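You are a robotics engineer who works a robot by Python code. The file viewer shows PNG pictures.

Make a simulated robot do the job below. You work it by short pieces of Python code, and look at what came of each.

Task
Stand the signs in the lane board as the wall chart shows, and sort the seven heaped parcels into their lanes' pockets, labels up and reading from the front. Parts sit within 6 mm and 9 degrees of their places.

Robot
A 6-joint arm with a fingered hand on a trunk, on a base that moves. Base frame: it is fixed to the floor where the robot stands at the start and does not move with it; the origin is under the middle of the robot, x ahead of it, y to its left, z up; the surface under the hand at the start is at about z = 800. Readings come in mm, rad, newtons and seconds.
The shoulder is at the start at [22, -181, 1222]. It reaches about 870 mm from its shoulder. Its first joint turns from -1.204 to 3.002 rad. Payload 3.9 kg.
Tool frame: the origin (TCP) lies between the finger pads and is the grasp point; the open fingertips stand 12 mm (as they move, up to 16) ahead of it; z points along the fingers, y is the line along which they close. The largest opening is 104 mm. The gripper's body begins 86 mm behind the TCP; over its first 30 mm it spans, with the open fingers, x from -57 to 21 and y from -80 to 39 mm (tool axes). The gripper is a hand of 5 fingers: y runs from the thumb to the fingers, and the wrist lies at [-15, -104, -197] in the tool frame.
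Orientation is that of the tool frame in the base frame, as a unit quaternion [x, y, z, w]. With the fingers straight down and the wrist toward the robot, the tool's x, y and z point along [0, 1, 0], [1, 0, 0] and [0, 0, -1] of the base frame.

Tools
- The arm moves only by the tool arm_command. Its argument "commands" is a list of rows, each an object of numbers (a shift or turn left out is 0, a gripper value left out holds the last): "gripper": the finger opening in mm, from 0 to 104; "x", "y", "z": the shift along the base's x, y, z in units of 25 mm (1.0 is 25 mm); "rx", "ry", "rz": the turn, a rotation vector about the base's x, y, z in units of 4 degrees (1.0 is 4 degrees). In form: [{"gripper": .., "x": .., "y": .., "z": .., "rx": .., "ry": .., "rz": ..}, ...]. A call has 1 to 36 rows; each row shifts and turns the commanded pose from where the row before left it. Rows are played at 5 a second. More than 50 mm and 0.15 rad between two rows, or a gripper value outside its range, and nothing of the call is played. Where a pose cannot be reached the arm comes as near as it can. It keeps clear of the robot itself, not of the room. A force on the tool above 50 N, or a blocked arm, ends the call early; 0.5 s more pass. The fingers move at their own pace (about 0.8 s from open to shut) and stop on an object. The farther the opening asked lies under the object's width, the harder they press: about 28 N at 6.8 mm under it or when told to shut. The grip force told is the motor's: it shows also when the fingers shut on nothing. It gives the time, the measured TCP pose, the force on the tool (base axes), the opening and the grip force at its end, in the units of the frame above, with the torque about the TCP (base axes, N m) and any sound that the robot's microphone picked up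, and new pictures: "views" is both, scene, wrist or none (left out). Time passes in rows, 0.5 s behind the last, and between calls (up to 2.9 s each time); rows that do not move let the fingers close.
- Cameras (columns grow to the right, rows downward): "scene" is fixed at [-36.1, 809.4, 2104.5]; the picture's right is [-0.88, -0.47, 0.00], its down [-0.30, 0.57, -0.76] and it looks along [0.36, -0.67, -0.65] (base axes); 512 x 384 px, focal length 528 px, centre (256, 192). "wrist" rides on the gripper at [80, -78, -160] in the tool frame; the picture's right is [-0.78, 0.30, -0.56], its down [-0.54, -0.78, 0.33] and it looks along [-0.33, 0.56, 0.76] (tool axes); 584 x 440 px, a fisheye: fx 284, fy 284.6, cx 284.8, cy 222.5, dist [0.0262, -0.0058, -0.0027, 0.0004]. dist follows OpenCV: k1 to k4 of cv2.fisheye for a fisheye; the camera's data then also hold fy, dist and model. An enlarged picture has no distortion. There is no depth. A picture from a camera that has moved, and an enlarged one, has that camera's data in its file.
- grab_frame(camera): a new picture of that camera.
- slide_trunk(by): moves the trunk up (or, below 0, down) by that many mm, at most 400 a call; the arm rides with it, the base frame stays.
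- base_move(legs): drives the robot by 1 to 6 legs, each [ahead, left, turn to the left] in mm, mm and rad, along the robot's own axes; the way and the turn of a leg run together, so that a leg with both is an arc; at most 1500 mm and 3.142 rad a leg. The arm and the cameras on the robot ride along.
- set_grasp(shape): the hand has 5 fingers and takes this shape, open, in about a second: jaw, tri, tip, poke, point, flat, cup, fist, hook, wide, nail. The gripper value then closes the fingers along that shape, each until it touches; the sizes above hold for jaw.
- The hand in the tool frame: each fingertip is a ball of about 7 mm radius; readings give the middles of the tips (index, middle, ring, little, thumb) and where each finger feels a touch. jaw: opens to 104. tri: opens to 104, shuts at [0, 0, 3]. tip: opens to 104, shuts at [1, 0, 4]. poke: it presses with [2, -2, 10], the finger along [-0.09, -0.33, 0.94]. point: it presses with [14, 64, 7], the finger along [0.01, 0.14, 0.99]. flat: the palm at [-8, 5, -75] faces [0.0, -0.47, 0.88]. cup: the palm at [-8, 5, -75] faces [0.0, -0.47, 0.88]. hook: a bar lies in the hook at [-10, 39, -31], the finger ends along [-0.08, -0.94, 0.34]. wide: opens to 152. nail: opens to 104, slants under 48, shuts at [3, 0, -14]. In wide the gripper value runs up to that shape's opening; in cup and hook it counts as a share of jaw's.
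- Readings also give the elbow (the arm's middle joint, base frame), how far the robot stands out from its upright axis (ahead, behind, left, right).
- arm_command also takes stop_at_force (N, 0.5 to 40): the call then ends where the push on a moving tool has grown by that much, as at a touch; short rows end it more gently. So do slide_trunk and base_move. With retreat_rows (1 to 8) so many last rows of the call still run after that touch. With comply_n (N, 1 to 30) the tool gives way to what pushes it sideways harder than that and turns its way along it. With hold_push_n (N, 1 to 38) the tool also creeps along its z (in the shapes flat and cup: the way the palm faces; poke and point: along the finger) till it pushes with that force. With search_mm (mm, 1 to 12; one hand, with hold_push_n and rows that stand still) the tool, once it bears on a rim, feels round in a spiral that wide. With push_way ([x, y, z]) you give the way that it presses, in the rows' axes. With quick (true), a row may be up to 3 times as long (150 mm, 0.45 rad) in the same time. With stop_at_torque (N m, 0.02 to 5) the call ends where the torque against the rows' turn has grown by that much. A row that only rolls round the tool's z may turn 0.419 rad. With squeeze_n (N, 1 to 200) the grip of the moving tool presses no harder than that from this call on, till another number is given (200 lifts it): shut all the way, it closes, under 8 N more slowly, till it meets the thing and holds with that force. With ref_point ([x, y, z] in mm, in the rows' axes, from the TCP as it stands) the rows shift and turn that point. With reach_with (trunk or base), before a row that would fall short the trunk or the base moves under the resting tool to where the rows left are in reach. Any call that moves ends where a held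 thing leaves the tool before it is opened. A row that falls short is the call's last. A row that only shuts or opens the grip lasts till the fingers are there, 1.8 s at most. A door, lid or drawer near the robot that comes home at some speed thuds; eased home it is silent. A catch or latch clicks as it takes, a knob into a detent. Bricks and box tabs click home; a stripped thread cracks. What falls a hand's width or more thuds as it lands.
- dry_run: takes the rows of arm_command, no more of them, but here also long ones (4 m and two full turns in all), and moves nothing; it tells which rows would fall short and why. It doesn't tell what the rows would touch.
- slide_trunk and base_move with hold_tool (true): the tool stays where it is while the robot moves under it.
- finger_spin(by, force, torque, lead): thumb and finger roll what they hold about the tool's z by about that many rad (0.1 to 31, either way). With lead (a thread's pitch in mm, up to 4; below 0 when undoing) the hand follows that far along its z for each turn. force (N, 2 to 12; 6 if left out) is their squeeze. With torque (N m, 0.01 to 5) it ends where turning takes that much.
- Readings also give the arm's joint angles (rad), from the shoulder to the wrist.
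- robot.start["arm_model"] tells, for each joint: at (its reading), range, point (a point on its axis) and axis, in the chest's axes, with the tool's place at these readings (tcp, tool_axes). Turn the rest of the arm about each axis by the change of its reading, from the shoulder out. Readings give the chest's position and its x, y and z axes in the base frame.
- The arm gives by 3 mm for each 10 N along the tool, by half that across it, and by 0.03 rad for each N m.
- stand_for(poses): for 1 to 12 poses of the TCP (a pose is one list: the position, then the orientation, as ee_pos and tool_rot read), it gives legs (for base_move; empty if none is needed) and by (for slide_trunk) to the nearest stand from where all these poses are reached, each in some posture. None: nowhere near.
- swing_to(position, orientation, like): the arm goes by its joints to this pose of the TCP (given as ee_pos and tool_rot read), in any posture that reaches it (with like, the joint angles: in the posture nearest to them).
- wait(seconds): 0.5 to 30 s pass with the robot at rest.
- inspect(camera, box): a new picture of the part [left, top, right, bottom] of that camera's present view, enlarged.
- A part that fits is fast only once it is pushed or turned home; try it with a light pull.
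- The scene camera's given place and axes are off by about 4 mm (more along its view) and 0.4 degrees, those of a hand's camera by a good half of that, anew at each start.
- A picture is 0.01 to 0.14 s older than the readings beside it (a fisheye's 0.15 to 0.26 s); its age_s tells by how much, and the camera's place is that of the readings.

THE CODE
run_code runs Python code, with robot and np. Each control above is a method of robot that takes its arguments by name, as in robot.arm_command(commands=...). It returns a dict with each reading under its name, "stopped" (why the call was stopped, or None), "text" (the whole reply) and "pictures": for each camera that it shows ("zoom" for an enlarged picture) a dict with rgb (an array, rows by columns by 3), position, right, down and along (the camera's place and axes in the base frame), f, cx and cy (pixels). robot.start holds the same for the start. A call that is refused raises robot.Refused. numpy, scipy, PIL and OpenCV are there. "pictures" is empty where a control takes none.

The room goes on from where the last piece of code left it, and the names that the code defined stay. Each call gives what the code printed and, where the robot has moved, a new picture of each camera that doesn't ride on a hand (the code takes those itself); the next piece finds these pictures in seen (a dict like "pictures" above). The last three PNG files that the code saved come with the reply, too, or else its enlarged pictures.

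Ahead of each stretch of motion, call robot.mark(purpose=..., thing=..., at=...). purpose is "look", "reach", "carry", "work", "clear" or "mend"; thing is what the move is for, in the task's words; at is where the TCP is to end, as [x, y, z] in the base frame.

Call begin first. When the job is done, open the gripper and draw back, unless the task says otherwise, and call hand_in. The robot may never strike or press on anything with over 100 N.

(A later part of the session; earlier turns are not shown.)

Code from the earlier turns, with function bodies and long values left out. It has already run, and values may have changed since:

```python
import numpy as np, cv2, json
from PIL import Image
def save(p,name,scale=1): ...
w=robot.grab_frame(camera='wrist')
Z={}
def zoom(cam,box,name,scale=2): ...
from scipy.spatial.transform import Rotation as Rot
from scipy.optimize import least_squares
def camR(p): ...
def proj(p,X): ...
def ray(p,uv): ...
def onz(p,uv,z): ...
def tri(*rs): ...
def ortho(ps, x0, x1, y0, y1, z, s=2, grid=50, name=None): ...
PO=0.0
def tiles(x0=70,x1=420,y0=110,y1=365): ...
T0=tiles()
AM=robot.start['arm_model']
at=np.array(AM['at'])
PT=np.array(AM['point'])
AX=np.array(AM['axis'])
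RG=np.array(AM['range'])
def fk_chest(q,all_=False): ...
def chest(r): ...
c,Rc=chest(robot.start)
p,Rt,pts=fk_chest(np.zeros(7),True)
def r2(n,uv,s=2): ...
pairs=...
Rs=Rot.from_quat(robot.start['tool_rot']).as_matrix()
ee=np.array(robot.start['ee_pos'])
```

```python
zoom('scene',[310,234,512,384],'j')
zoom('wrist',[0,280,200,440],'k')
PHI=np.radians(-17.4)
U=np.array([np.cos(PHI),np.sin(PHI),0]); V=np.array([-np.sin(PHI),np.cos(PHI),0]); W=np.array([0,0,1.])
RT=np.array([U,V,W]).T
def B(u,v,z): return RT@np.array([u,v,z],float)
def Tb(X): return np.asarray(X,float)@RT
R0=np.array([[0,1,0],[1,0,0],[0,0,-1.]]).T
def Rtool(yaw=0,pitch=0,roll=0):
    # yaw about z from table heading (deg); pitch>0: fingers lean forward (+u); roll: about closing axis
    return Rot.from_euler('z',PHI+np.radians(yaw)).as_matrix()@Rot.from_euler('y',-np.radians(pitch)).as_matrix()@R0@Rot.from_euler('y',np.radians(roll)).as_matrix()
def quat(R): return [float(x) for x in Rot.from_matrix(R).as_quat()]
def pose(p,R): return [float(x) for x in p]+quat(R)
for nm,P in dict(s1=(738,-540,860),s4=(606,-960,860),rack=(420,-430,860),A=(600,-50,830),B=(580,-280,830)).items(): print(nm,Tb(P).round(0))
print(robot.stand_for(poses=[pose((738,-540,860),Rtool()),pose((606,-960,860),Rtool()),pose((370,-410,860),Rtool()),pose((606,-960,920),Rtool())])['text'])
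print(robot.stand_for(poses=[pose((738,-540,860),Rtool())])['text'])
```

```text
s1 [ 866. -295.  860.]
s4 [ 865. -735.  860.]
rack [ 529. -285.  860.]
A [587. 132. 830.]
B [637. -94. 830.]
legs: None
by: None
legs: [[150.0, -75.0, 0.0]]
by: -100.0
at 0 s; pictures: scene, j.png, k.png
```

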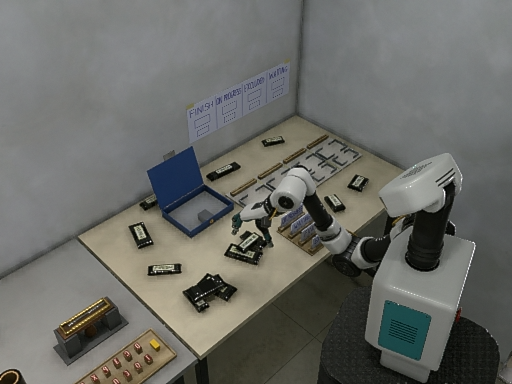

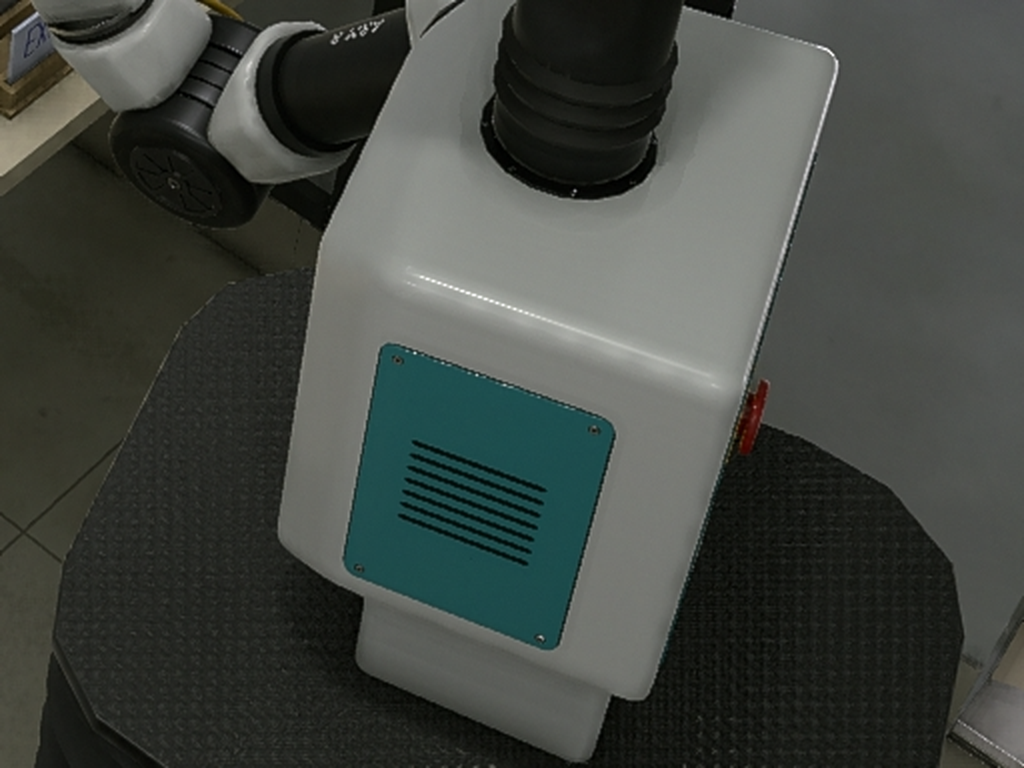

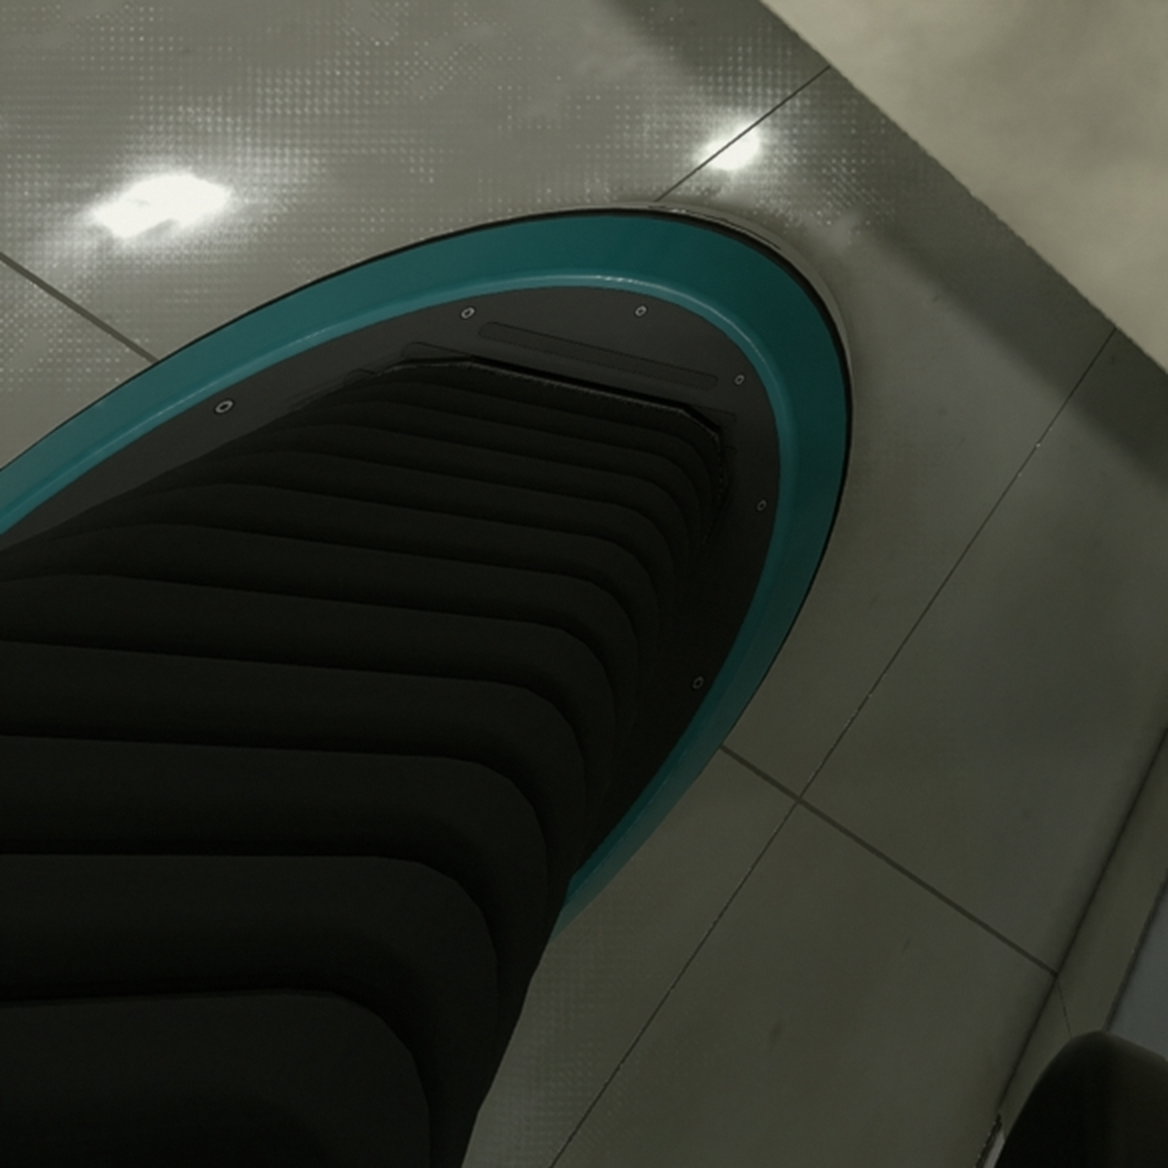

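```python
pts=[(316,268),(232,283),(185,325),(62,565),(53,645),(95,715),(170,752),(765,422),(890,490),(953,560),(965,640),(945,755)]
for z in (600,700,800,900):
    print(z,[tuple(onz(Z['j'],(u/2,v/2),z)[:2].round(0).astype(int).tolist()) for u,v in pts])
S=robot.start['pictures']['scene']
o=None
def orthoT(ps,u0,u1,v0,v1,z,s=2,grid=50,name=None,gamma=0.75):
    us=u1-(np.arange(int((u1-u0)*s))+.5)/s; vs=v1-(np.arange(int((v1-v0)*s))+.5)/s
    X=np.stack(list(np.meshgrid(us,vs,indexing='ij'))+[np.full((len(us),len(vs)),z)],-1)@RT.T
    out=np.zeros((len(us),len(vs),3),np.uint8)
    if isinstance(ps,dict): ps=[ps]
    for p in ps:
        uv=proj(p,X).astype(np.float32); im=np.asarray(p['rgb']).astype(np.uint8)
        m=(uv[...,0]>1)&(uv[...,1]>1)&(uv[...,0]<im.shape[1]-2)&(uv[...,1]<im.shape[0]-2)&(((X-p['position'])@np.asarray(p['along']))>0)
        r=cv2.remap(im,uv[...,0]-PO,uv[...,1]-PO,cv2.INTER_CUBIC); out[m]=r[m]
    out=np.ascontiguousarray((255*(out/255.)**gamma).astype(np.uint8))
    if grid:
        o2=out.copy()
        for x in np.arange(np.ceil(u0/grid)*grid,u1,grid):
            r=int((u1-x)*s); cv2.line(o2,(0,r),(out.shape[1],r),(255,0,0),1); cv2.putText(out,str(int(x)),(2,r-2),0,.45,(255,255,0),1)
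        for y in np.arange(np.ceil(v0/grid)*grid,v1,grid):
            c=int((v1-y)*s); cv2.line(o2,(c,0),(c,out.shape[0]),(255,0,0),1); cv2.putText(out,str(int(y)),(c+2,12),0,.45,(255,255,0),1)
        out=cv2.addWeighted(out,.75,o2,.25,0)
    if name: Image.fromarray(out).save(name)
    return out
o=orthoT([S]+T0,350,1150,-900,350,800,s=1.2,name='top.png')
o=orthoT([S],-500,1100,-1000,600,0,s=0.6,grid=100,name='floor.png')
```

```text
600 [(178, -497), (226, -455), (243, -404), (244, -181), (226, -124), (184, -91), (135, -89), (-136, -511), (-221, -494), (-267, -457), (-283, -399), (-285, -310)]
700 [(163, -410), (209, -371), (224, -323), (225, -115), (209, -62), (170, -31), (123, -30), (-129, -423), (-209, -408), (-252, -373), (-267, -319), (-268, -236)]
800 [(149, -323), (192, -287), (206, -242), (207, -49), (191, 0), (155, 29), (112, 30), (-123, -336), (-197, -321), (-236, -289), (-250, -239), (-252, -161)]
900 [(135, -236), (174, -203), (187, -162), (188, 16), (174, 62), (140, 89), (101, 90), (-116, -248), (-184, -234), (-221, -205), (-234, -158), (-235, -87)]
at 0 s; pictures: top.png, floor.png
```

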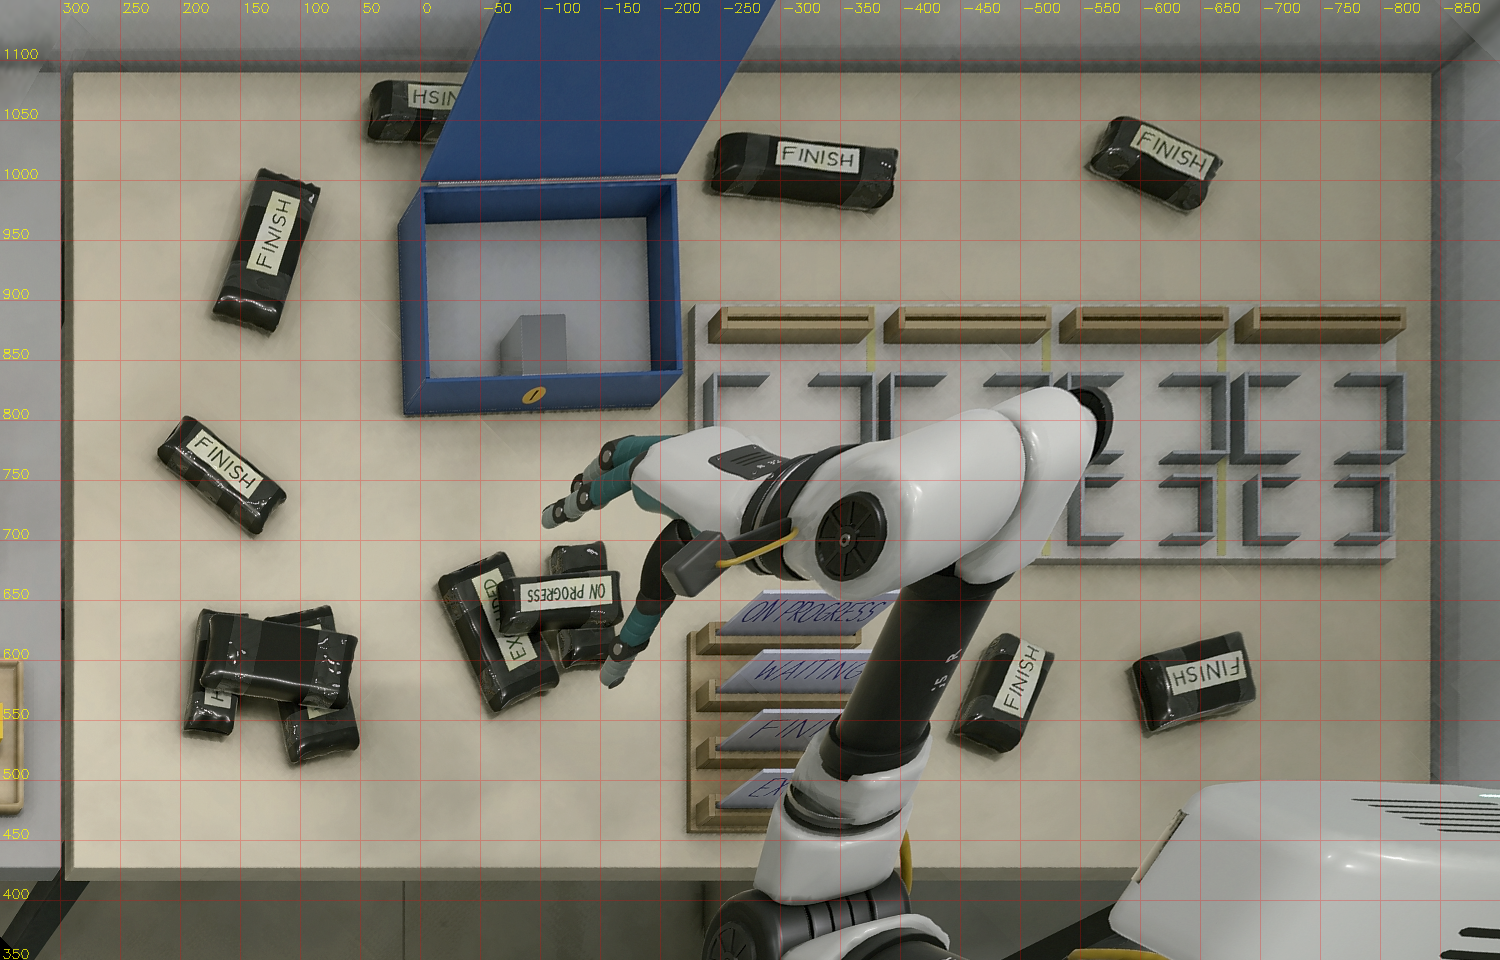

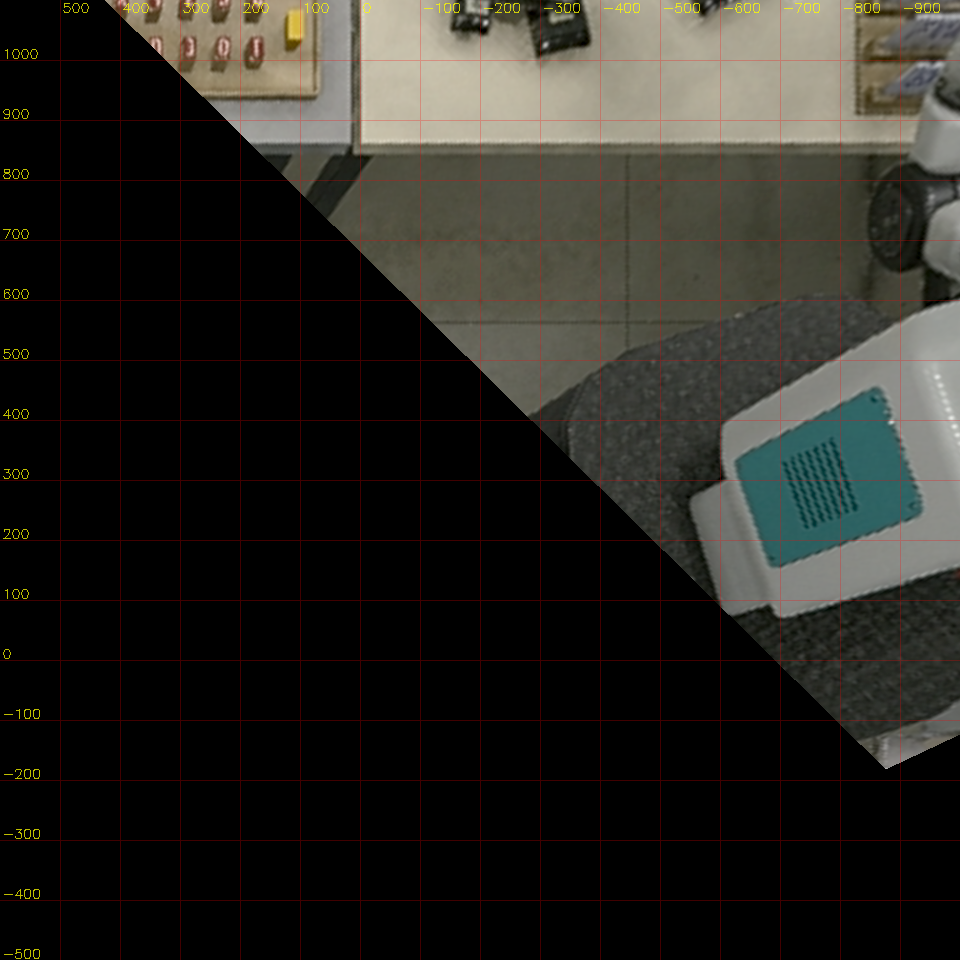

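```python
import copy
def adj(p,rv,dp=(0,0,0)):
    q=dict(p); Rr=Rot.from_rotvec(rv).as_matrix()
    for k in('right','down','along'): q[k]=Rr@np.asarray(p[k],float)
    q['position']=np.asarray(p['position'],float)+np.asarray(dp); return q
prs=[(('c',(235,273)),('i',(502,302))),(('c',(356,354)),('i',(449,455))),(('c',(481,437)),('i',(384,637))),(('c',(610,521)),('i',(306,853))),(('c',(603,722)),('i',(96,788))),(('c',(176,428)),('i',(345,243)))]+list(pairs.values())
tips=[(ee+Rs@np.array(robot.start['fingertips'][0]),(312,218)),(ee+Rs@np.array(robot.start['fingertips'][4]),(750,365))]
def res(x):
    r=[]; Xs=[]
    for a,b in prs:
        ra=ray(adj(Z[a[0]],x[:3]*1e-3,x[3:6]),np.array(a[1])/2); rb=ray(adj(Z[b[0]],x[6:9]*1e-3,x[9:12]),np.array(b[1])/2)
        n=np.cross(ra[1],rb[1]); r.append(np.dot(ra[0]-rb[0],n)/np.linalg.norm(n)/0.5); Xs.append(tri(ra,rb)[0])
    for X,uv in tips: r+=list((2*proj(adj(Z['b'],x[:3]*1e-3,x[3:6]),X)-uv)/6)
    Xs=np.array(Xs)
    r+=list((Xs[:4,2]-Xs[:4,2].mean())/3)+[(Xs[4,2]-Xs[5,2])/6]+list((Xs[6:10,2]-Xs[6:10,2].mean())/1.5)+[(Xs[12,2]-Xs[6,2])/3,(Xs[14,2]-Xs[6,2])/2]
    res.X=Xs
    return np.r_[r,x[:3]/5,x[3:6]/4,x[6:9]/3,x[9:]/2]
s=least_squares(res,np.zeros(12)); print(s.x.round(2),s.cost); res(s.x); print(Tb(res.X).round(1))
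SC=s.x[:6].copy()
def sc(p): return adj(p,SC[:3]*1e-3,SC[3:6])
o=orthoT([sc(t) for t in T0],480,1040,-200,260,820,s=2,name='top.png')
```

```text
[-0.94 -0.36 -3.06 -2.76 -0.09 -1.78  0.39  2.5  -0.18  0.32  0.24 -0.03] 6.986079346072261
[[ 603.8 -237.3  867.3]
 [ 557.  -237.4  867.2]
 [ 509.4 -236.7  867.8]
 [ 462.5 -236.8  867.7]
 [ 450.7 -226.5  804.1]
 [ 611.5 -222.9  809.6]
 [ 659.3  -58.2  817. ]
 [ 649.5  -37.   816.5]
 [ 574.4  -68.5  816.3]
 [ 586.3  -91.1  816.8]
 [ 630.7  -64.3  837.4]
 [ 609.7  -65.   836.3]
 [ 546.7  183.8  819. ]
 [ 542.9  162.8  818.5]
 [ 534.7   97.2  818.2]]
at 0 s; pictures: top.png
```

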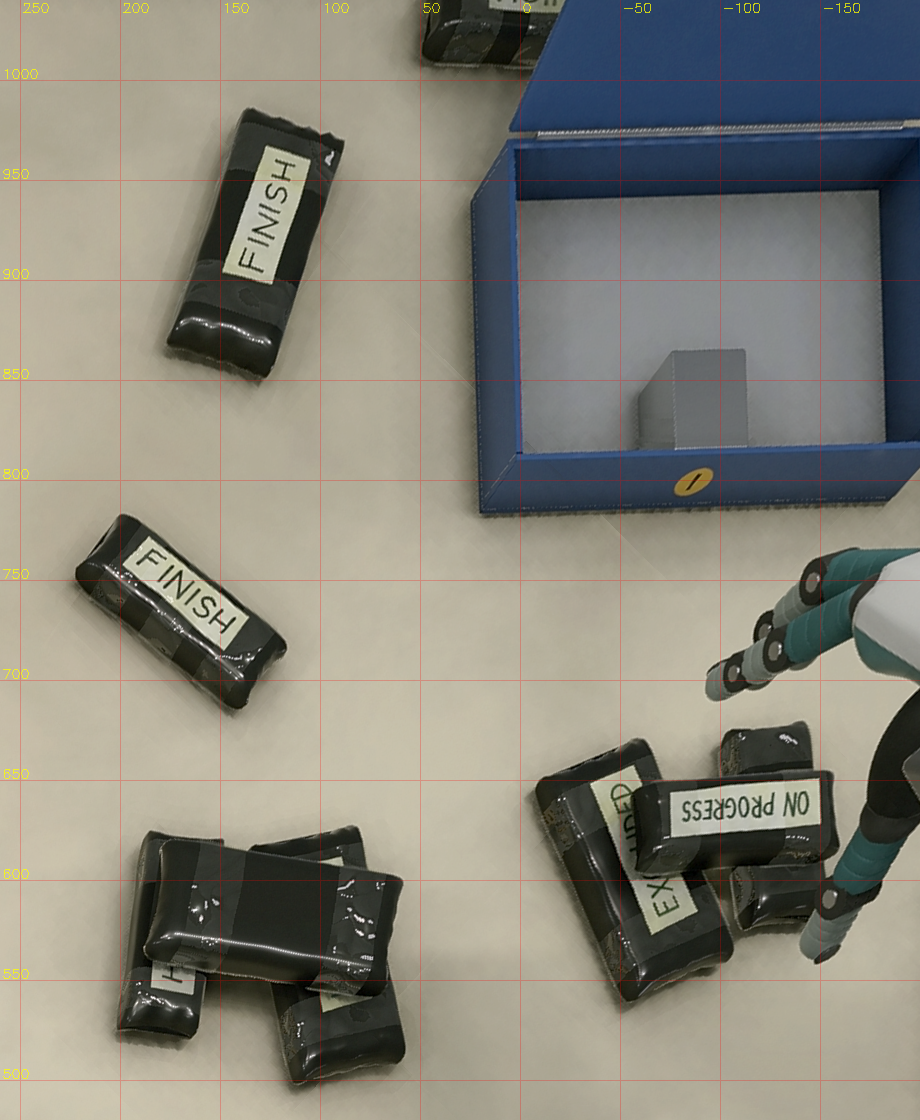

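```python
AXn=np.array([a/np.linalg.norm(a) if np.linalg.norm(a)>0 else a for a in AX])
def rodr(a,t):
    K=np.array([[0,-a[2],a[1]],[a[2],0,-a[0]],[-a[1],a[0],0]]); return np.eye(3)+np.sin(t)*K+(1-np.cos(t))*K@K
JJ=[0,1,3,4,5,6]
TA=np.array(AM['tool_axes']).T; u_,_,v_=np.linalg.svd(TA); TA=u_@v_
def fkJ(q):
    R=np.eye(3); t=np.zeros(3); P=[];A=[]
    for i in JJ:
        P.append(R@PT[i]+t); A.append(R@AXn[i]); Ri=rodr(AXn[i],q[i]-at[i]); t=t+R@(PT[i]-Ri@PT[i]); R=R@Ri
    p=R@np.array(AM['tcp'])+t; P=np.array(P);A=np.array(A)
    return p,R@TA,np.vstack([np.cross(A,p-P).T,A.T*200]),P
def ik(p,R,q0,n=60):
    q=np.array(q0,float)
    for it in range(n):
        pp,RR,J,P=fkJ(q); e=np.r_[p-pp,200*Rot.from_matrix(R@RR.T).as_rotvec()]
        if np.linalg.norm(e)<0.2: break
        dq=J.T@np.linalg.solve(J@J.T+(3+0.05*np.linalg.norm(e))**2*np.eye(6),e); m=np.abs(dq).max()
        if m>0.4: dq*=0.4/m
        q[JJ]+=dq
    return q,np.linalg.norm(e)
def margin(q): return min(min(q[i]-RG[i,0],RG[i,1]-q[i]) for i in JJ)
c0,Rc0=chest(robot.start)
def chest_at(st):
    u,v,th,dz=st; h=PHI+np.radians(th); Rz=Rot.from_euler('z',h).as_matrix()
    return B(u,v,0)+Rz@np.array([-13.6,2.4,1222.8+dz]),Rz@Rc0
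QA=np.array([0.571,0.25,0,2.0,-2.868,1.9,-3.0]); QB=np.array([0.3,0.2,0,1.6,0.0,-1.3,0.0])
def wrapq(q):
    q=q.copy(); q[[4,6]]=(q[[4,6]]+np.pi)%(2*np.pi)-np.pi; return q
def solve(st,pT,R,q0=QB):
    c,Rc=chest_at(st); q,e=ik(Rc.T@(B(*pT)-c),Rc.T@R,q0); q=wrapq(q)
    _,_,J,P=fkJ(q); return q,e,Tb(P@Rc.T+c),np.linalg.svd(J)[1][-1]
np.set_printoptions(suppress=True,linewidth=160,precision=2)
keys=dict(rE=(463,-297,852),rO=(604,-297,852),s1=(870,-298,900),s2=(870,-445,900),s4=(870,-740,900),s4d=(870,-740,852))
for st in [(190,-330,0,0),(190,-380,17.4,0),(190,-330,17.4,0),(190,-400,30,0)]:
    print(st)
    for k,pT in keys.items():
        for q0 in (QB,QA):
            q,e,P,sv=solve(st,pT,Rtool(),q0); print('  ',k,q,round(e,1),'m',round(margin(q),2),'elb',P[2].round(0),'sv',round(sv))
```

```text
(190, -330, 0, 0)
   rE [-0.79 -2.09  0.    2.39 -0.16 -0.64 -1.98] 85.1 m -1.69 elb [ 357. -219. 1311.] sv 3
   rE [-0.97 -1.29  0.    2.5   3.03  0.69  2.05] 137.0 m -0.89 elb [ 153. -188. 1149.] sv 7
   rO [-0.15 -1.21  0.    1.87 -0.94 -0.87 -0.37] 0.0 m -0.8 elb [ 221. -197. 1100.] sv 49
   rO [-0.18 -0.84  0.    2.16  2.6   1.16  2.68] 0.0 m -0.43 elb [ 194. -261.  999.] sv 43
   s1 [ 0.93 -0.46  0.    0.81 -0.5  -1.14  0.35] 0.0 m -0.06 elb [ 463. -358. 1059.] sv 70
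   s1 [ 0.92 -0.26  0.    1.    2.88  1.24 -3.  ] 0.0 m -0.01 elb [ 479. -422. 1039.] sv 75
   s2 [ 0.85 -0.22  0.    1.11 -0.23 -1.27  0.1 ] 0.0 m 0.18 elb [ 467. -434. 1018.] sv 96
   s2 [ 0.84  0.03  0.    1.15 -3.11  1.3   3.13] 0.0 m -0.25 elb [ 472. -517. 1012.] sv 96
   s4 [ 1.    0.35  0.    0.82  0.36 -1.17 -0.25] 0.0 m 0.75 elb [ 486. -618. 1066.] sv 54
   s4 [ 1.03  0.53  0.    0.59 -2.56  1.05  2.64] 0.1 m 0.3 elb [ 469. -673. 1089.] sv 48
   s4d [ 1.    0.33  0.    0.68  0.37 -1.03 -0.3 ] 0.0 m 0.64 elb [ 487. -613. 1064.] sv 41
   s4d [ 1.04  0.5   0.    0.41 -2.52  0.9   2.54] 0.0 m 0.34 elb [ 474. -666. 1089.] sv 32
(190, -380, 17.4, 0)
   rE [-0.72 -2.07  0.    2.37 -0.09 -0.48 -1.8 ] 74.7 m -1.67 elb [ 305. -224. 1315.] sv 3
   rE [-0.83 -1.13  0.    2.56  2.62  0.74  2.72] 134.3 m -0.72 elb [  90. -283. 1108.] sv 6
   rO [-0.05 -0.97  0.    1.93 -0.97 -1.04  0.01] 0.0 m -0.57 elb [ 196. -277. 1032.] sv 63
   rO [-0.07 -0.56  0.    2.23  2.56  1.36  3.08] 0.0 m -0.16 elb [ 211. -372.  941.] sv 52
   s1 [ 0.83 -0.26  0.    1.08 -0.46 -1.29  0.43] 0.0 m 0.14 elb [ 477. -386. 1017.] sv 93
   s1 [ 0.82 -0.02  0.    1.23  2.94  1.39 -2.86] 0.0 m -0.08 elb [ 506. -460. 1006.] sv 101
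   s2 [ 0.69  0.03  0.    1.4  -0.15 -1.42  0.27] 0.0 m 0.43 elb [ 482. -483.  975.] sv 109
   s2 [ 0.69  0.33  0.    1.4  -2.99  1.42 -2.93] 0.1 m -0.13 elb [ 501. -579.  990.] sv 107
   s4 [ 0.51  0.76  0.    1.36  0.61 -1.24  0.15] 0.0 m 0.77 elb [ 463. -719. 1022.] sv 71
   s4 [ 0.55  0.94  0.    1.05 -2.26  1.09  3.01] 0.1 m -0.01 elb [ 461. -759. 1065.] sv 70
   s4d [ 0.48  0.71  0.    1.27  0.58 -1.13  0.11] 0.0 m 0.88 elb [ 458. -707. 1008.] sv 74
   s4d [ 0.52  0.88  0.    0.96 -2.27  0.98  2.95] 0.0 m 0.05 elb [ 460. -748. 1049.] sv 67
(190, -330, 17.4, 0)
   rE [-0.79 -2.1   0.    2.52  0.03 -0.66 -1.91] 41.7 m -1.7 elb [ 318. -175. 1312.] sv 2
   rE [-0.82 -0.96  0.    2.62  2.7   0.87  2.74] 86.1 m -0.56 elb [  66. -270. 1076.] sv 9
   rO [-0.04 -0.83  0.    2.06 -0.82 -1.17 -0.07] 0.0 m -0.43 elb [ 203. -254.  998.] sv 65
   rO [-0.05 -0.27  0.    2.3   2.76  1.53 -3.07] 0.0 m -0.07 elb [ 239. -405.  902.] sv 52
   s1 [ 0.77 -0.18  0.    1.22 -0.36 -1.35  0.35] 0.1 m 0.23 elb [ 477. -364.  999.] sv 103
   s1 [ 0.77  0.09  0.    1.32  3.05  1.42 -2.89] 0.1 m -0.19 elb [ 505. -448.  994.] sv 109
   s2 [ 0.65  0.15  0.    1.46 -0.03 -1.44  0.25] 0.0 m 0.55 elb [ 483. -475.  970.] sv 107
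   s2 [ 0.66  0.46  0.    1.4  -2.86  1.4  -2.94] 0.2 m -0.0 elb [ 496. -571.  995.] sv 105
   s4 [ 0.53  0.84  0.    1.24  0.72 -1.18  0.05] 0.0 m 0.83 elb [ 463. -688. 1041.] sv 61
   s4 [ 0.58  0.98  0.    0.89 -2.16  1.04  2.85] 0.0 m 0.15 elb [ 463. -717. 1079.] sv 61
   s4d [ 0.51  0.79  0.    1.14  0.69 -1.07  0.  ] 0.0 m 0.93 elb [ 462. -675. 1027.] sv 62
   s4d [ 0.56  0.92  0.    0.79 -2.16  0.94  2.77] 0.1 m 0.23 elb [ 464. -705. 1063.] sv 58
(190, -400, 30, 0)
   rE [-0.72 -2.08  0.    2.43  0.06 -0.43 -1.77] 60.9 m -1.68 elb [ 271. -223. 1319.] sv 5
   rE [-0.64 -1.    0.    2.61  2.28  0.94  3.1 ] 128.4 m -0.59 elb [  82. -345. 1064.] sv 16
   rO [-0.   -0.75  0.    2.02 -0.92 -1.21  0.22] 0.0 m -0.35 elb [ 203. -335.  979.] sv 69
   rO [-0.01 -0.26  0.    2.29  2.63  1.58 -2.89] 0.0 m 0.11 elb [ 266. -460.  901.] sv 53
   s1 [ 0.74 -0.05  0.    1.29 -0.36 -1.41  0.5 ] 0.0 m 0.35 elb [ 494. -409.  986.] sv 106
   s1 [ 0.73  0.23  0.    1.38  3.07  1.49 -2.73] 0.1 m -0.2 elb [ 534. -492.  991.] sv 110
   s2 [ 0.53  0.3   0.    1.6  -0.01 -1.51  0.46] 0.0 m 0.5 elb [ 500. -538.  957.] sv 98
   s2 [ 0.54  0.64  0.    1.53 -2.81  1.45 -2.7 ] 0.0 m 0.05 elb [ 530. -635. 1001.] sv 95
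   s4 [-0.01  1.2   0.    1.57  0.96 -0.97  0.53] 27.1 m 0.94 elb [ 474. -795. 1100.] sv 35
   s4 [-0.35  1.56  0.    1.17 -1.52  0.56 -2.97] 0.2 m 0.03 elb [ 488. -813. 1208.] sv 0
   s4d [-0.17  1.23  0.    1.5   0.86 -0.77  0.65] 0.0 m 0.98 elb [ 460. -808. 1108.] sv 33
   s4d [-0.07  1.29  0.    1.1  -1.83  0.7  -3.05] 0.0 m -0.04 elb [ 475. -806. 1127.] sv 44
at 0 s; pictures: none, as the robot has not moved
```

```python
import time, itertools
def support(th):  # how far the bellows stands out toward +u at heading th
    P=np.array([(185,-75),(185,75),(170,120),(135,155),(90,165),(170,-120),(135,-155),(90,-165),(-130,165),(-130,-165),(-200,130),(-200,-130)])
    t=np.radians(th); return (P[:,0]*np.cos(t)-P[:,1]*np.sin(t)).max()
def selfclear(st,P):
    # distance of elbow from chest box and bellows (robot axes)
    u,v,th,dz=st; t=np.radians(th); out=[]
    for X in (P[2],(P[2]+P[3])/2,P[3],P[4]):
        d=X[:2]-np.array([u,v]); x=d[0]*np.cos(t)+d[1]*np.sin(t); y=-d[0]*np.sin(t)+d[1]*np.cos(t); z=X[2]-dz
        d1=np.linalg.norm(np.maximum([abs(x+20)-110,abs(y)-115,max(z-1300,1000-z)],0))
        d2=np.linalg.norm(np.maximum([np.linalg.norm(np.maximum([abs(x+22)-105,abs(y)-70],0))-90,z-1000],0))
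        out.append(min(d1,d2))
    return min(out)
def score(st,pT,R,q0=QB):
    q,e,P,sv=solve(st,pT,R,q0)
    if e>1: return -1,q
    s=min(margin(q)/0.15,(sv-15)/25,(selfclear(st,P)-55)/20,(P[2][2]-915)/20 if P[2][0]>380 else 9,(P[2][1]+850-70)/30,(q[3]-0.35)/0.3)
    return s,q
keys=dict(rE=(463,-297,852),rEu=(463,-297,925),rF=(509,-297,852),rFu=(509,-297,925),rW=(557,-297,852),rO=(604,-297,852),s1=(870,-298,855),s2=(870,-445,855),s3=(870,-593,855),s4=(870,-740,855))
t0=time.time(); RES=[]
for th in (-20,0,20,40,60):
  for du in (0,60,120):
    for v in range(-500,1,70):
      for dz in (0,):
        st=(427-25-support(th)-du,v,th,dz)
        RES.append((st,[score(st,p,Rtool())[0] for p in keys.values()]))
print(time.time()-t0, list(keys))
for st,s in RES:
    if sum(np.array(s)>0.5)>=5: print(np.round(st),np.round(s,1))
```

```text
23.847638607025146 ['rE', 'rEu', 'rF', 'rFu', 'rW', 'rO', 's1', 's2', 's3', 's4']
[ 97. -10.   0.   0.] [ 1.  -0.   1.6  0.9  2.2  2.3 -1.  -1.  -1.  -1. ]
[  75. -290.   40.    0.] [-2.8 -2.8 -2.4 -2.5  0.6  1.9  2.1  2.   0.9 -1. ]
at 0 s; pictures: none, as the robot has not moved
```

```python
from scipy.optimize import minimize
def best_stand(poses,dz=0,starts=None,q0=QB,verbose=True,wall=True):
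    def f(x):
        u,v,th=x; st=(u,v,th,dz); ss=[]
        for pT,R in poses:
            q,e,P,sv=solve(st,pT,R,q0)
            s=min(margin(q)/0.15,(sv-15)/25,(selfclear(st,P)-55)/20,(P[2][2]-915)/20 if P[2][0]>380 else 9,(P[2][1]+850-70)/30,(q[3]-0.35)/0.3)
            if e>1: s=min(s,0)-e/10
            ss.append(s)
        ss.append((427-15-support(th)-u)/10); ss.append((v+850-284-30)/20)
        f.ss=ss
        return -min(ss)-0.02*np.mean(np.minimum(ss,3))
    best=None
    for x0 in starts or [(100,-200,20),(100,-350,40),(60,-100,0),(150,-300,0),(50,-400,60)]:
        x0=np.array(x0,float)
        r=minimize(f,x0,method='Nelder-Mead',options=dict(initial_simplex=np.vstack([x0,x0+np.diag([40,60,12])]),maxfev=120,xatol=3,fatol=.02))
        if best is None or r.fun<best.fun: best=r
    f(best.x)
    if verbose: print(best.x.round(0),np.round(f.ss,1))
    return best.x,min(f.ss)
def up(p,h=70): return (p[0],p[1],p[2]+h)
R_=Rtool()
for dz in (0,-100):
  for a,b in (('rF','s1'),('rO','s2'),('rE','s3'),('rW','s4')):
    print(dz,a,b,end=' '); best_stand([(keys[a],R_),(up(keys[a],60),R_),(keys[b],R_),(up(keys[b],25),R_)],dz)
```

```text
0 rF s1 [  33. -286.   41.] [ 0.9  0.7  0.7  1.1 17.1 12.5]
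0 rO s2 [  83. -210.   27.] [ 1.6  1.6  1.6  1.8 12.3 16.3]
0 rE s3 [  19. -329.   54.] [ 0.7 -0.2 -0.2  0.  18.8 10.3]
0 rW s4 [  91. -326.   46.] [ 0.   0.5 -0.2 -0.2 11.6 10.5]
-100 rF s1 [ 76. -86.  11.] [ 0.2 -0.2 -0.1  0.2 14.1 22.5]
-100 rO s2 [  77. -125.   20.] [ 0.9  0.6  0.6  0.7 13.4 20.5]
-100 rE s3 [  -4. -358.   47.] [-1.4 -1.4 -1.4 -0.6 21.1  8.9]
-100 rW s4 [  13. -498.   51.] [ 0.5  0.1  0.1  0.  19.3  1.9]
at 0 s; pictures: none, as the robot has not moved
```

```python
LOG=[]; 
def show(r):
    global LAST
    LAST=r; LOG.append(r)
    R=Rot.from_quat(r['tool_rot']).as_matrix()
    rel=Rot.from_matrix(RT.T@R@R0.T).as_euler('ZYX',degrees=True)
    print('t',r['t'],'stop:',r['stopped'],'| T',Tb(r['ee_pos']).round(1),'ZYX',rel.round(1),'F',Tb(r['wrist_force']).round(1),'M',Tb(r['moment']).round(2),'w',r['width'],'gf',r['finger_force'],'q',np.array(r['joint angles']))
    known={'stopped','text','t','ee_pos','tool_rot','wrist_force','moment','width','finger_force','shape','fingertips','joint angles','elbow','trunk travel left (down, up)','robot x, y, heading','stands out','chest position','chest axes','pictures','arm_model'}
    for k in r:
        if k not in known: print('   ',k,':',r[k])
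    return r
def stand_of(r):
    x,y,h=r['robot x, y, heading']; t=Tb((x,y,0)); return (t[0],t[1],np.degrees(h-PHI),r['chest position'][2]-1222.8)
st0=stand_of(robot.start); print(st0)
for k in ('rE','rF'):
  for q0 in (QB,QA):
    for p in (keys[k],up(keys[k],90)):
        q,e,P,sv=solve(st0,p,Rtool(),q0); print(k,q,round(e,1),round(margin(q),2),round(sv),selfclear(st0,P).round())
robot.mark(purpose='reach',thing='EXCLUDED sign',at=list(B(463,-297,852)))
r=show(robot.set_grasp(shape='tri')); print(r['text'])
```

```text
(np.float64(-1.2606694010671666), np.float64(-5.006067584563053), np.float64(17.342704220486915), 0.0)
rE [-0.76  1.53  0.    2.24  0.39 -0.69  1.4 ] 91.9 0.27 18 259.0
rE [-0.4   1.56  0.    2.44  0.85 -1.05  1.17] 134.3 0.07 18 276.0
rE [-0.56  1.71  0.    1.96 -2.22  0.58 -2.05] 68.3 0.55 5 272.0
rE [-0.33  1.85  0.    2.08 -1.93  0.71 -2.18] 121.5 0.43 12 285.0
rF [-0.51  1.32  0.    2.08  0.44 -0.85  1.18] 0.2 0.43 3 318.0
rF [-0.4   1.61  0.    2.28  0.86 -0.89  1.16] 93.6 0.23 22 322.0
rF [-0.4   1.57  0.    1.82 -2.26  0.66 -2.2 ] 0.0 0.6 18 318.0
rF [-0.31  1.81  0.    1.91 -1.92  0.66 -2.27] 74.8 0.6 15 331.0
t 0.9 stop: None | T [ 508.7   -5.2 1000.6] ZYX [17.6  0.1  0.4] F [ 0.  -0.1  0.3] M [-0.01 -0.03 -0.01] w 102.1 gf 0.1 q [ 0.57  0.25  0.    2.1  -2.86  1.96 -3.  ]
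t: 0.9
ee_pos: [483.9, -157.1, 1000.6]
tool_rot: [0.706, 0.708, 0.002, -0.003]
wrist_force: [0.0, -0.1, 0.3]
moment: [-0.02, -0.03, -0.01]
width: 102.1
finger_force: 0.1
shape: tri
fingertips: [[8.9, 57.8, 3.0], [-9.5, 59.4, 4.5], [-24.8, -7.2, -52.4], [-37.5, -7.6, -55.3], [-0.4, -58.9, 2.5]]
joint angles: [0.571, 0.251, 0.0, 2.103, -2.864, 1.963, -3.002]
elbow: [210.4, -263.4, 962.4]
trunk travel left (down, up): [-327.0, 130.0]
robot x, y, heading: [-2.7, -4.4, -0.001]
stands out: [560.0, 284.0, 284.0, 325.0]
chest position: [-16.4, -2.0, 1222.8]
chest axes: [[0.9989, 0.0001, -0.0472], [0.0, 1.0, 0.0023], [0.0472, -0.0023, 0.9989]]
at 1 s; pictures: scene
```

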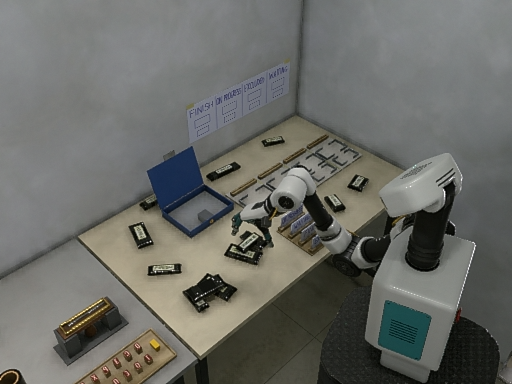

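```python
def PS(*ks):
    out=[]
    for k in ks: out+= [(keys[k],R_),(up(keys[k],62 if k[0]=='r' else 25),R_)]
    return out
for ks in (('rF','s1','rO','s2'),('rF','s1','rO','s2','rE'),('rF','s1','rE'),('s3','rW'),('s3','rO','s2','rW'),('rO','s2','rE'),('rE',),('s4','rO','s2'),('s4','rW')):
    print(ks,end=' '); best_stand(PS(*ks),0,starts=[(60,-280,40),(100,-200,20),(50,-400,60)])
```

```text
('rF', 's1', 'rO', 's2') [  30. -309.   44.] [ 0.9  0.8  0.8  1.1  2.   1.3  1.2  1.3 17.6 11.3]
('rF', 's1', 'rO', 's2', 'rE') [  11. -358.   54.] [ 1.4  0.5  0.4  0.8  1.5  0.6  1.   1.   0.4  0.3 19.6  8.9]
('rF', 's1', 'rE') [  14. -360.   55.] [ 1.4  0.5  0.6  1.   0.4  0.3 19.3  8.8]
('s3', 'rW') [  74. -284.   40.] [ 0.9  0.9  0.9  0.9 13.  12.6]
('s3', 'rO', 's2', 'rW') [  73. -284.   40.] [ 0.8  0.9  1.9  1.3  2.   2.   0.9  0.9 13.1 12.6]
('rO', 's2', 'rE') [   4. -345.   51.] [ 1.8  1.   0.5  0.8  0.5  0.5 20.3  9.5]
('rE',) [-173.  -30.    5.] [ 3.5  3.5 39.4 25.3]
('s4', 'rO', 's2') [  81. -357.   44.] [ 0.1  0.1  0.1  0.5  2.3  2.2 12.5  8.9]
('s4', 'rW') [  92. -326.   46.] [-0.2 -0.2 -0.2  0.3 11.5 10.5]
at 1 s; pictures: none, as the robot has not moved
```

```python
for st in [(-30,-290,40,0),(-40,-260,35,0),(-50,-284,40,0),(-60,-220,30,0),(-70,-250,35,0)]:
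    print(st,[round(score(st,p,R_)[0],1) for p in (keys['rE'],up(keys['rE'],70),up(keys['rE'],110))])
st=(-60,-250,35,0)
qn=np.array(LAST['joint angles'])
qg,e,P,sv=solve(st,(463,-297,945),R_); print(qg,e,sv)
c,Rc=chest_at(st)
for t in np.linspace(0,1,11):
    q=qn+(qg-qn)*t; p,R,J,P=fkJ(q); print(round(t,1),Tb(c+Rc@p).round(0),Tb((Rc@R)[:,2]).round(2),Tb(c+Rc@(p+R@np.array([80,-78,-160]))).round(0))
```

```text
(-30, -290, 40, 0) [np.float64(1.2), np.float64(0.8), np.float64(-0.3)]
(-40, -260, 35, 0) [np.float64(1.4), np.float64(1.0), np.float64(-0.0)]
(-50, -284, 40, 0) [np.float64(1.8), np.float64(0.9), np.float64(-0.1)]
(-60, -220, 30, 0) [np.float64(2.0), np.float64(1.3), np.float64(0.4)]
(-70, -250, 35, 0) [np.float64(1.9), np.float64(1.2), np.float64(0.4)]
[ 0.15  0.41  0.    2.32  0.02 -1.91  0.69] 0.0011369161449932966 39.44958798118129
0.0 [ 423.  -93. 1003.] [-0.    0.01 -1.  ] [ 314.  -74. 1164.]
0.1 [ 398.  -18. 1063.] [-0.06  0.52 -0.85] [ 300.  -85. 1217.]
0.2 [ 354.   16. 1157.] [-0.27  0.87 -0.41] [ 298. -131. 1272.]
0.3 [ 324.   -9. 1266.] [-0.44  0.87  0.22] [ 323. -201. 1300.]
0.4 [ 334.  -84. 1352.] [-0.35  0.52  0.78] [ 369. -263. 1282.]
0.5 [ 391. -179. 1386.] [0.02 0.02 1.  ] [ 410. -292. 1228.]
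0.6 [ 471. -258. 1353.] [ 0.51 -0.37  0.77] [ 425. -283. 1165.]
0.7 [ 538. -302. 1263.] [ 0.84 -0.49  0.21] [ 411. -255. 1122.]
0.8 [ 563. -310. 1144.] [ 0.83 -0.37 -0.42] [ 388. -231. 1110.]
0.9 [ 534. -302. 1030.] [ 0.48 -0.16 -0.86] [ 378. -218. 1112.]
1.0 [ 463. -297.  945.] [-0.  0. -1.] [ 385. -217. 1105.]
at 1 s; pictures: none, as the robot has not moved
```

```python
def leg_to(st):
    x,y,h=LAST['robot x, y, heading']; g=B(st[0],st[1],0); hg=PHI+np.radians(st[2]); th=hg-h
    d=np.array([[np.cos(h),np.sin(h)],[-np.sin(h),np.cos(h)]])@(g[:2]-[x,y])
    if abs(th)>1e-4:
        Vm=np.array([[np.sin(th),-(1-np.cos(th))],[1-np.cos(th),np.sin(th)]])/th; d=np.linalg.solve(Vm,d)
    return [float(d[0]),float(d[1]),float(th)]
def drive(st,**k):
    r=show(robot.base_move(legs=[leg_to(st)],**k)); print('stand',np.round(stand_of(r),1),'want',st); return r
VIEWS={}
def wgrab(name):
    p=robot.grab_frame(camera='wrist')['pictures']['wrist']; p['ee']=np.array(LAST['ee_pos']); p['R']=Rot.from_quat(LAST['tool_rot']).as_matrix(); VIEWS[name]=p; return p
def wzoom(name,X,half=50,scale=2,base=None,sv=True):
    p=base or wgrab('_'); uv=proj(p,X); 
    l=int(np.clip(uv[0]-half,0,584-2*half)); t=int(np.clip(uv[1]-half,0,440-2*half))
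    q=robot.inspect(camera='wrist',box=[l,t,l+2*half,t+2*half])['pictures']['zoom']; q['ee']=p['ee']; q['R']=p['R']; Z[name]=q
    if sv: save(q,name+'.png',scale)
    return q
for k in 'ghi': Z[k]['ee']=ee; Z[k]['R']=Rs
robot.mark(purpose='reach',thing='EXCLUDED sign',at=list(B(463,-297,852)))
drive((-70,-235,31))
p=wgrab('v1'); save(p,'w.png',2)
T1=tiles()
o=orthoT([sc(t) for t in T1],350,1150,-900,350,805,s=1.2,name='top.png')
```

```text
t 3.0 stop: None | T [ 424.5 -115.9 1001.6] ZYX [31.5  0.1  0.5] F [-0.5 -0.6  0.9] M [0.01 0.01 0.04] w 102.1 gf 0.0 q [ 0.57  0.24  0.    2.1  -2.88  1.97 -3.01]
stand [ -68.1 -237.    31.3    0.4] want (-70, -235, 31)
at 3 s; pictures: scene, w.png, top.png
```

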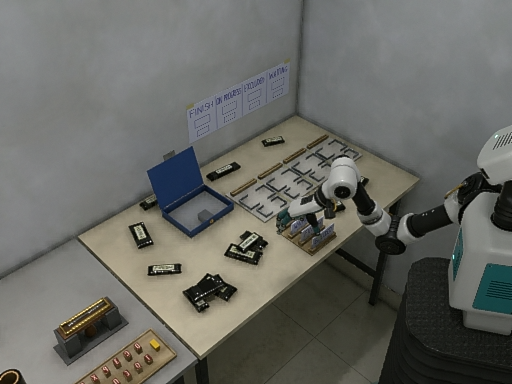

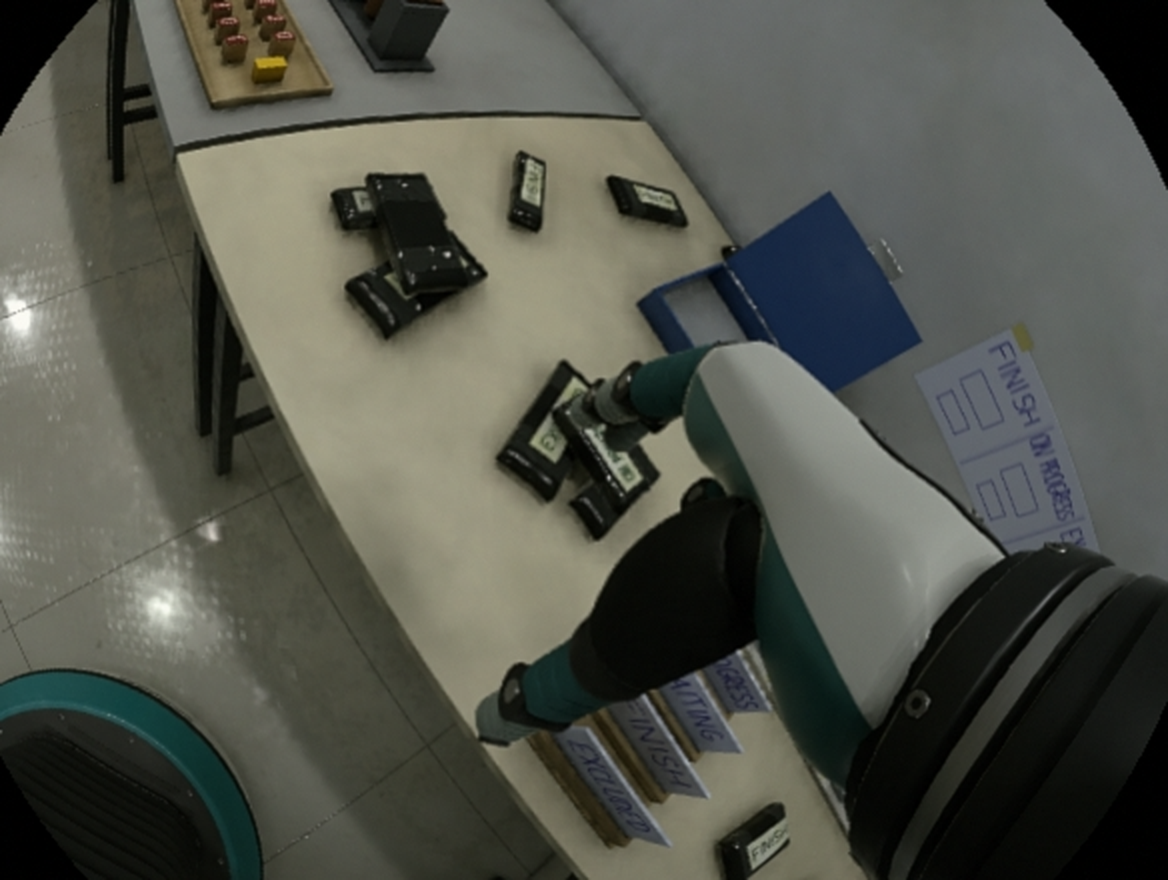

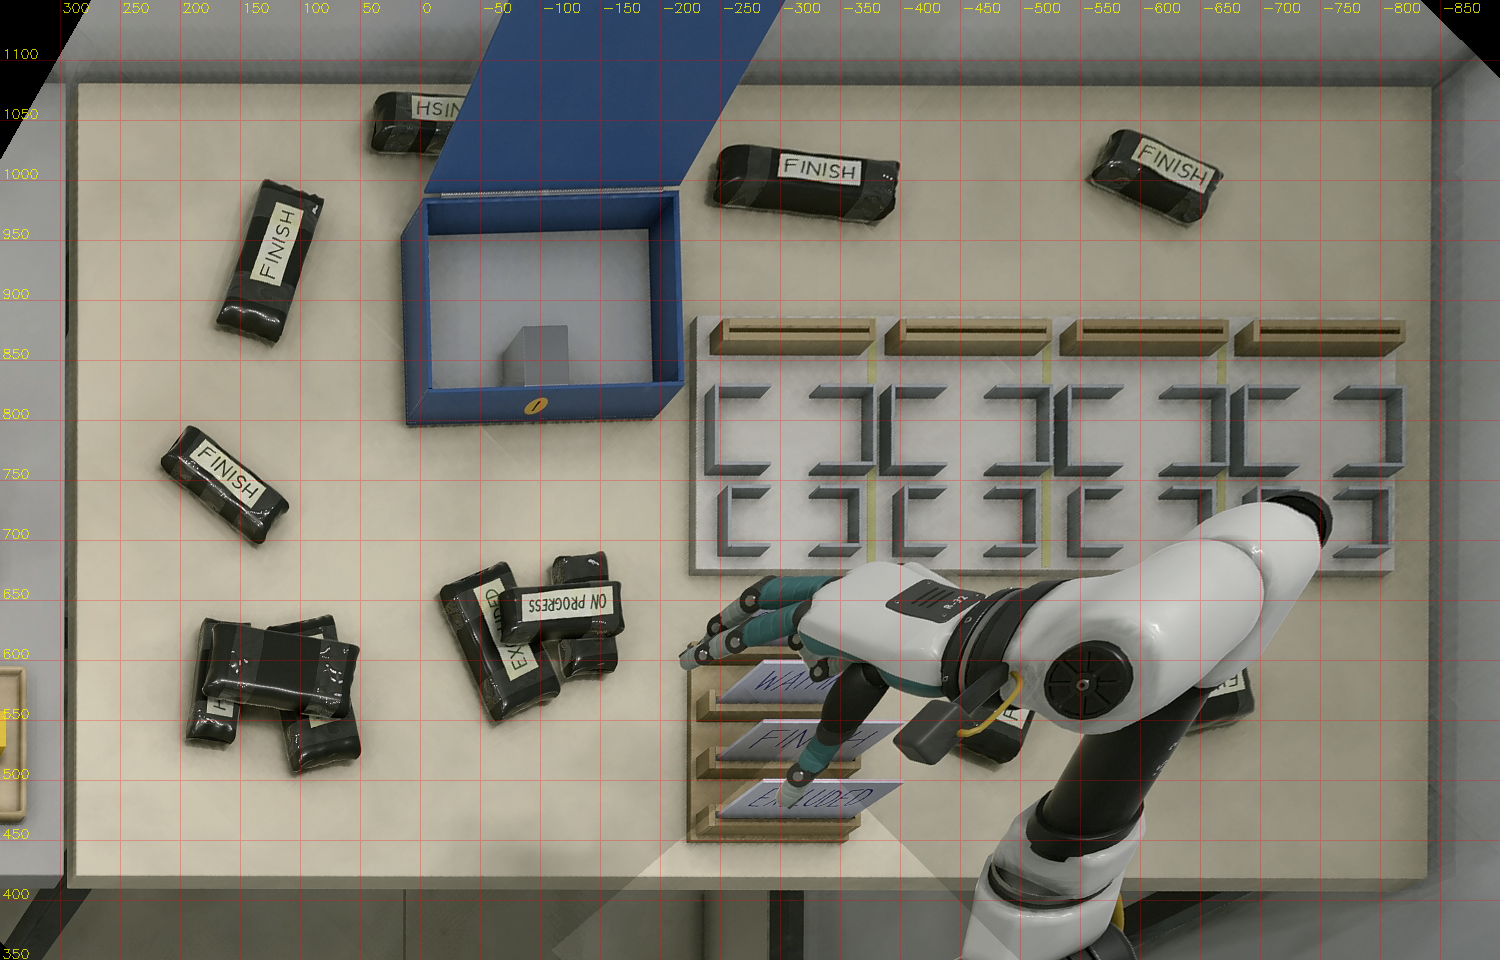

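```python
p=VIEWS['v1']
wzoom('v1A',B(570,125,820),50,base=p); wzoom('v1B',B(610,-90,820),55,base=p); wzoom('v1R',B(510,-310,840),70,base=p,sv=False)
zoom('scene',[215,220,280,269],'sB')
```

```text
at 3 s; pictures: v1A.png, v1B.png, sB.png
```

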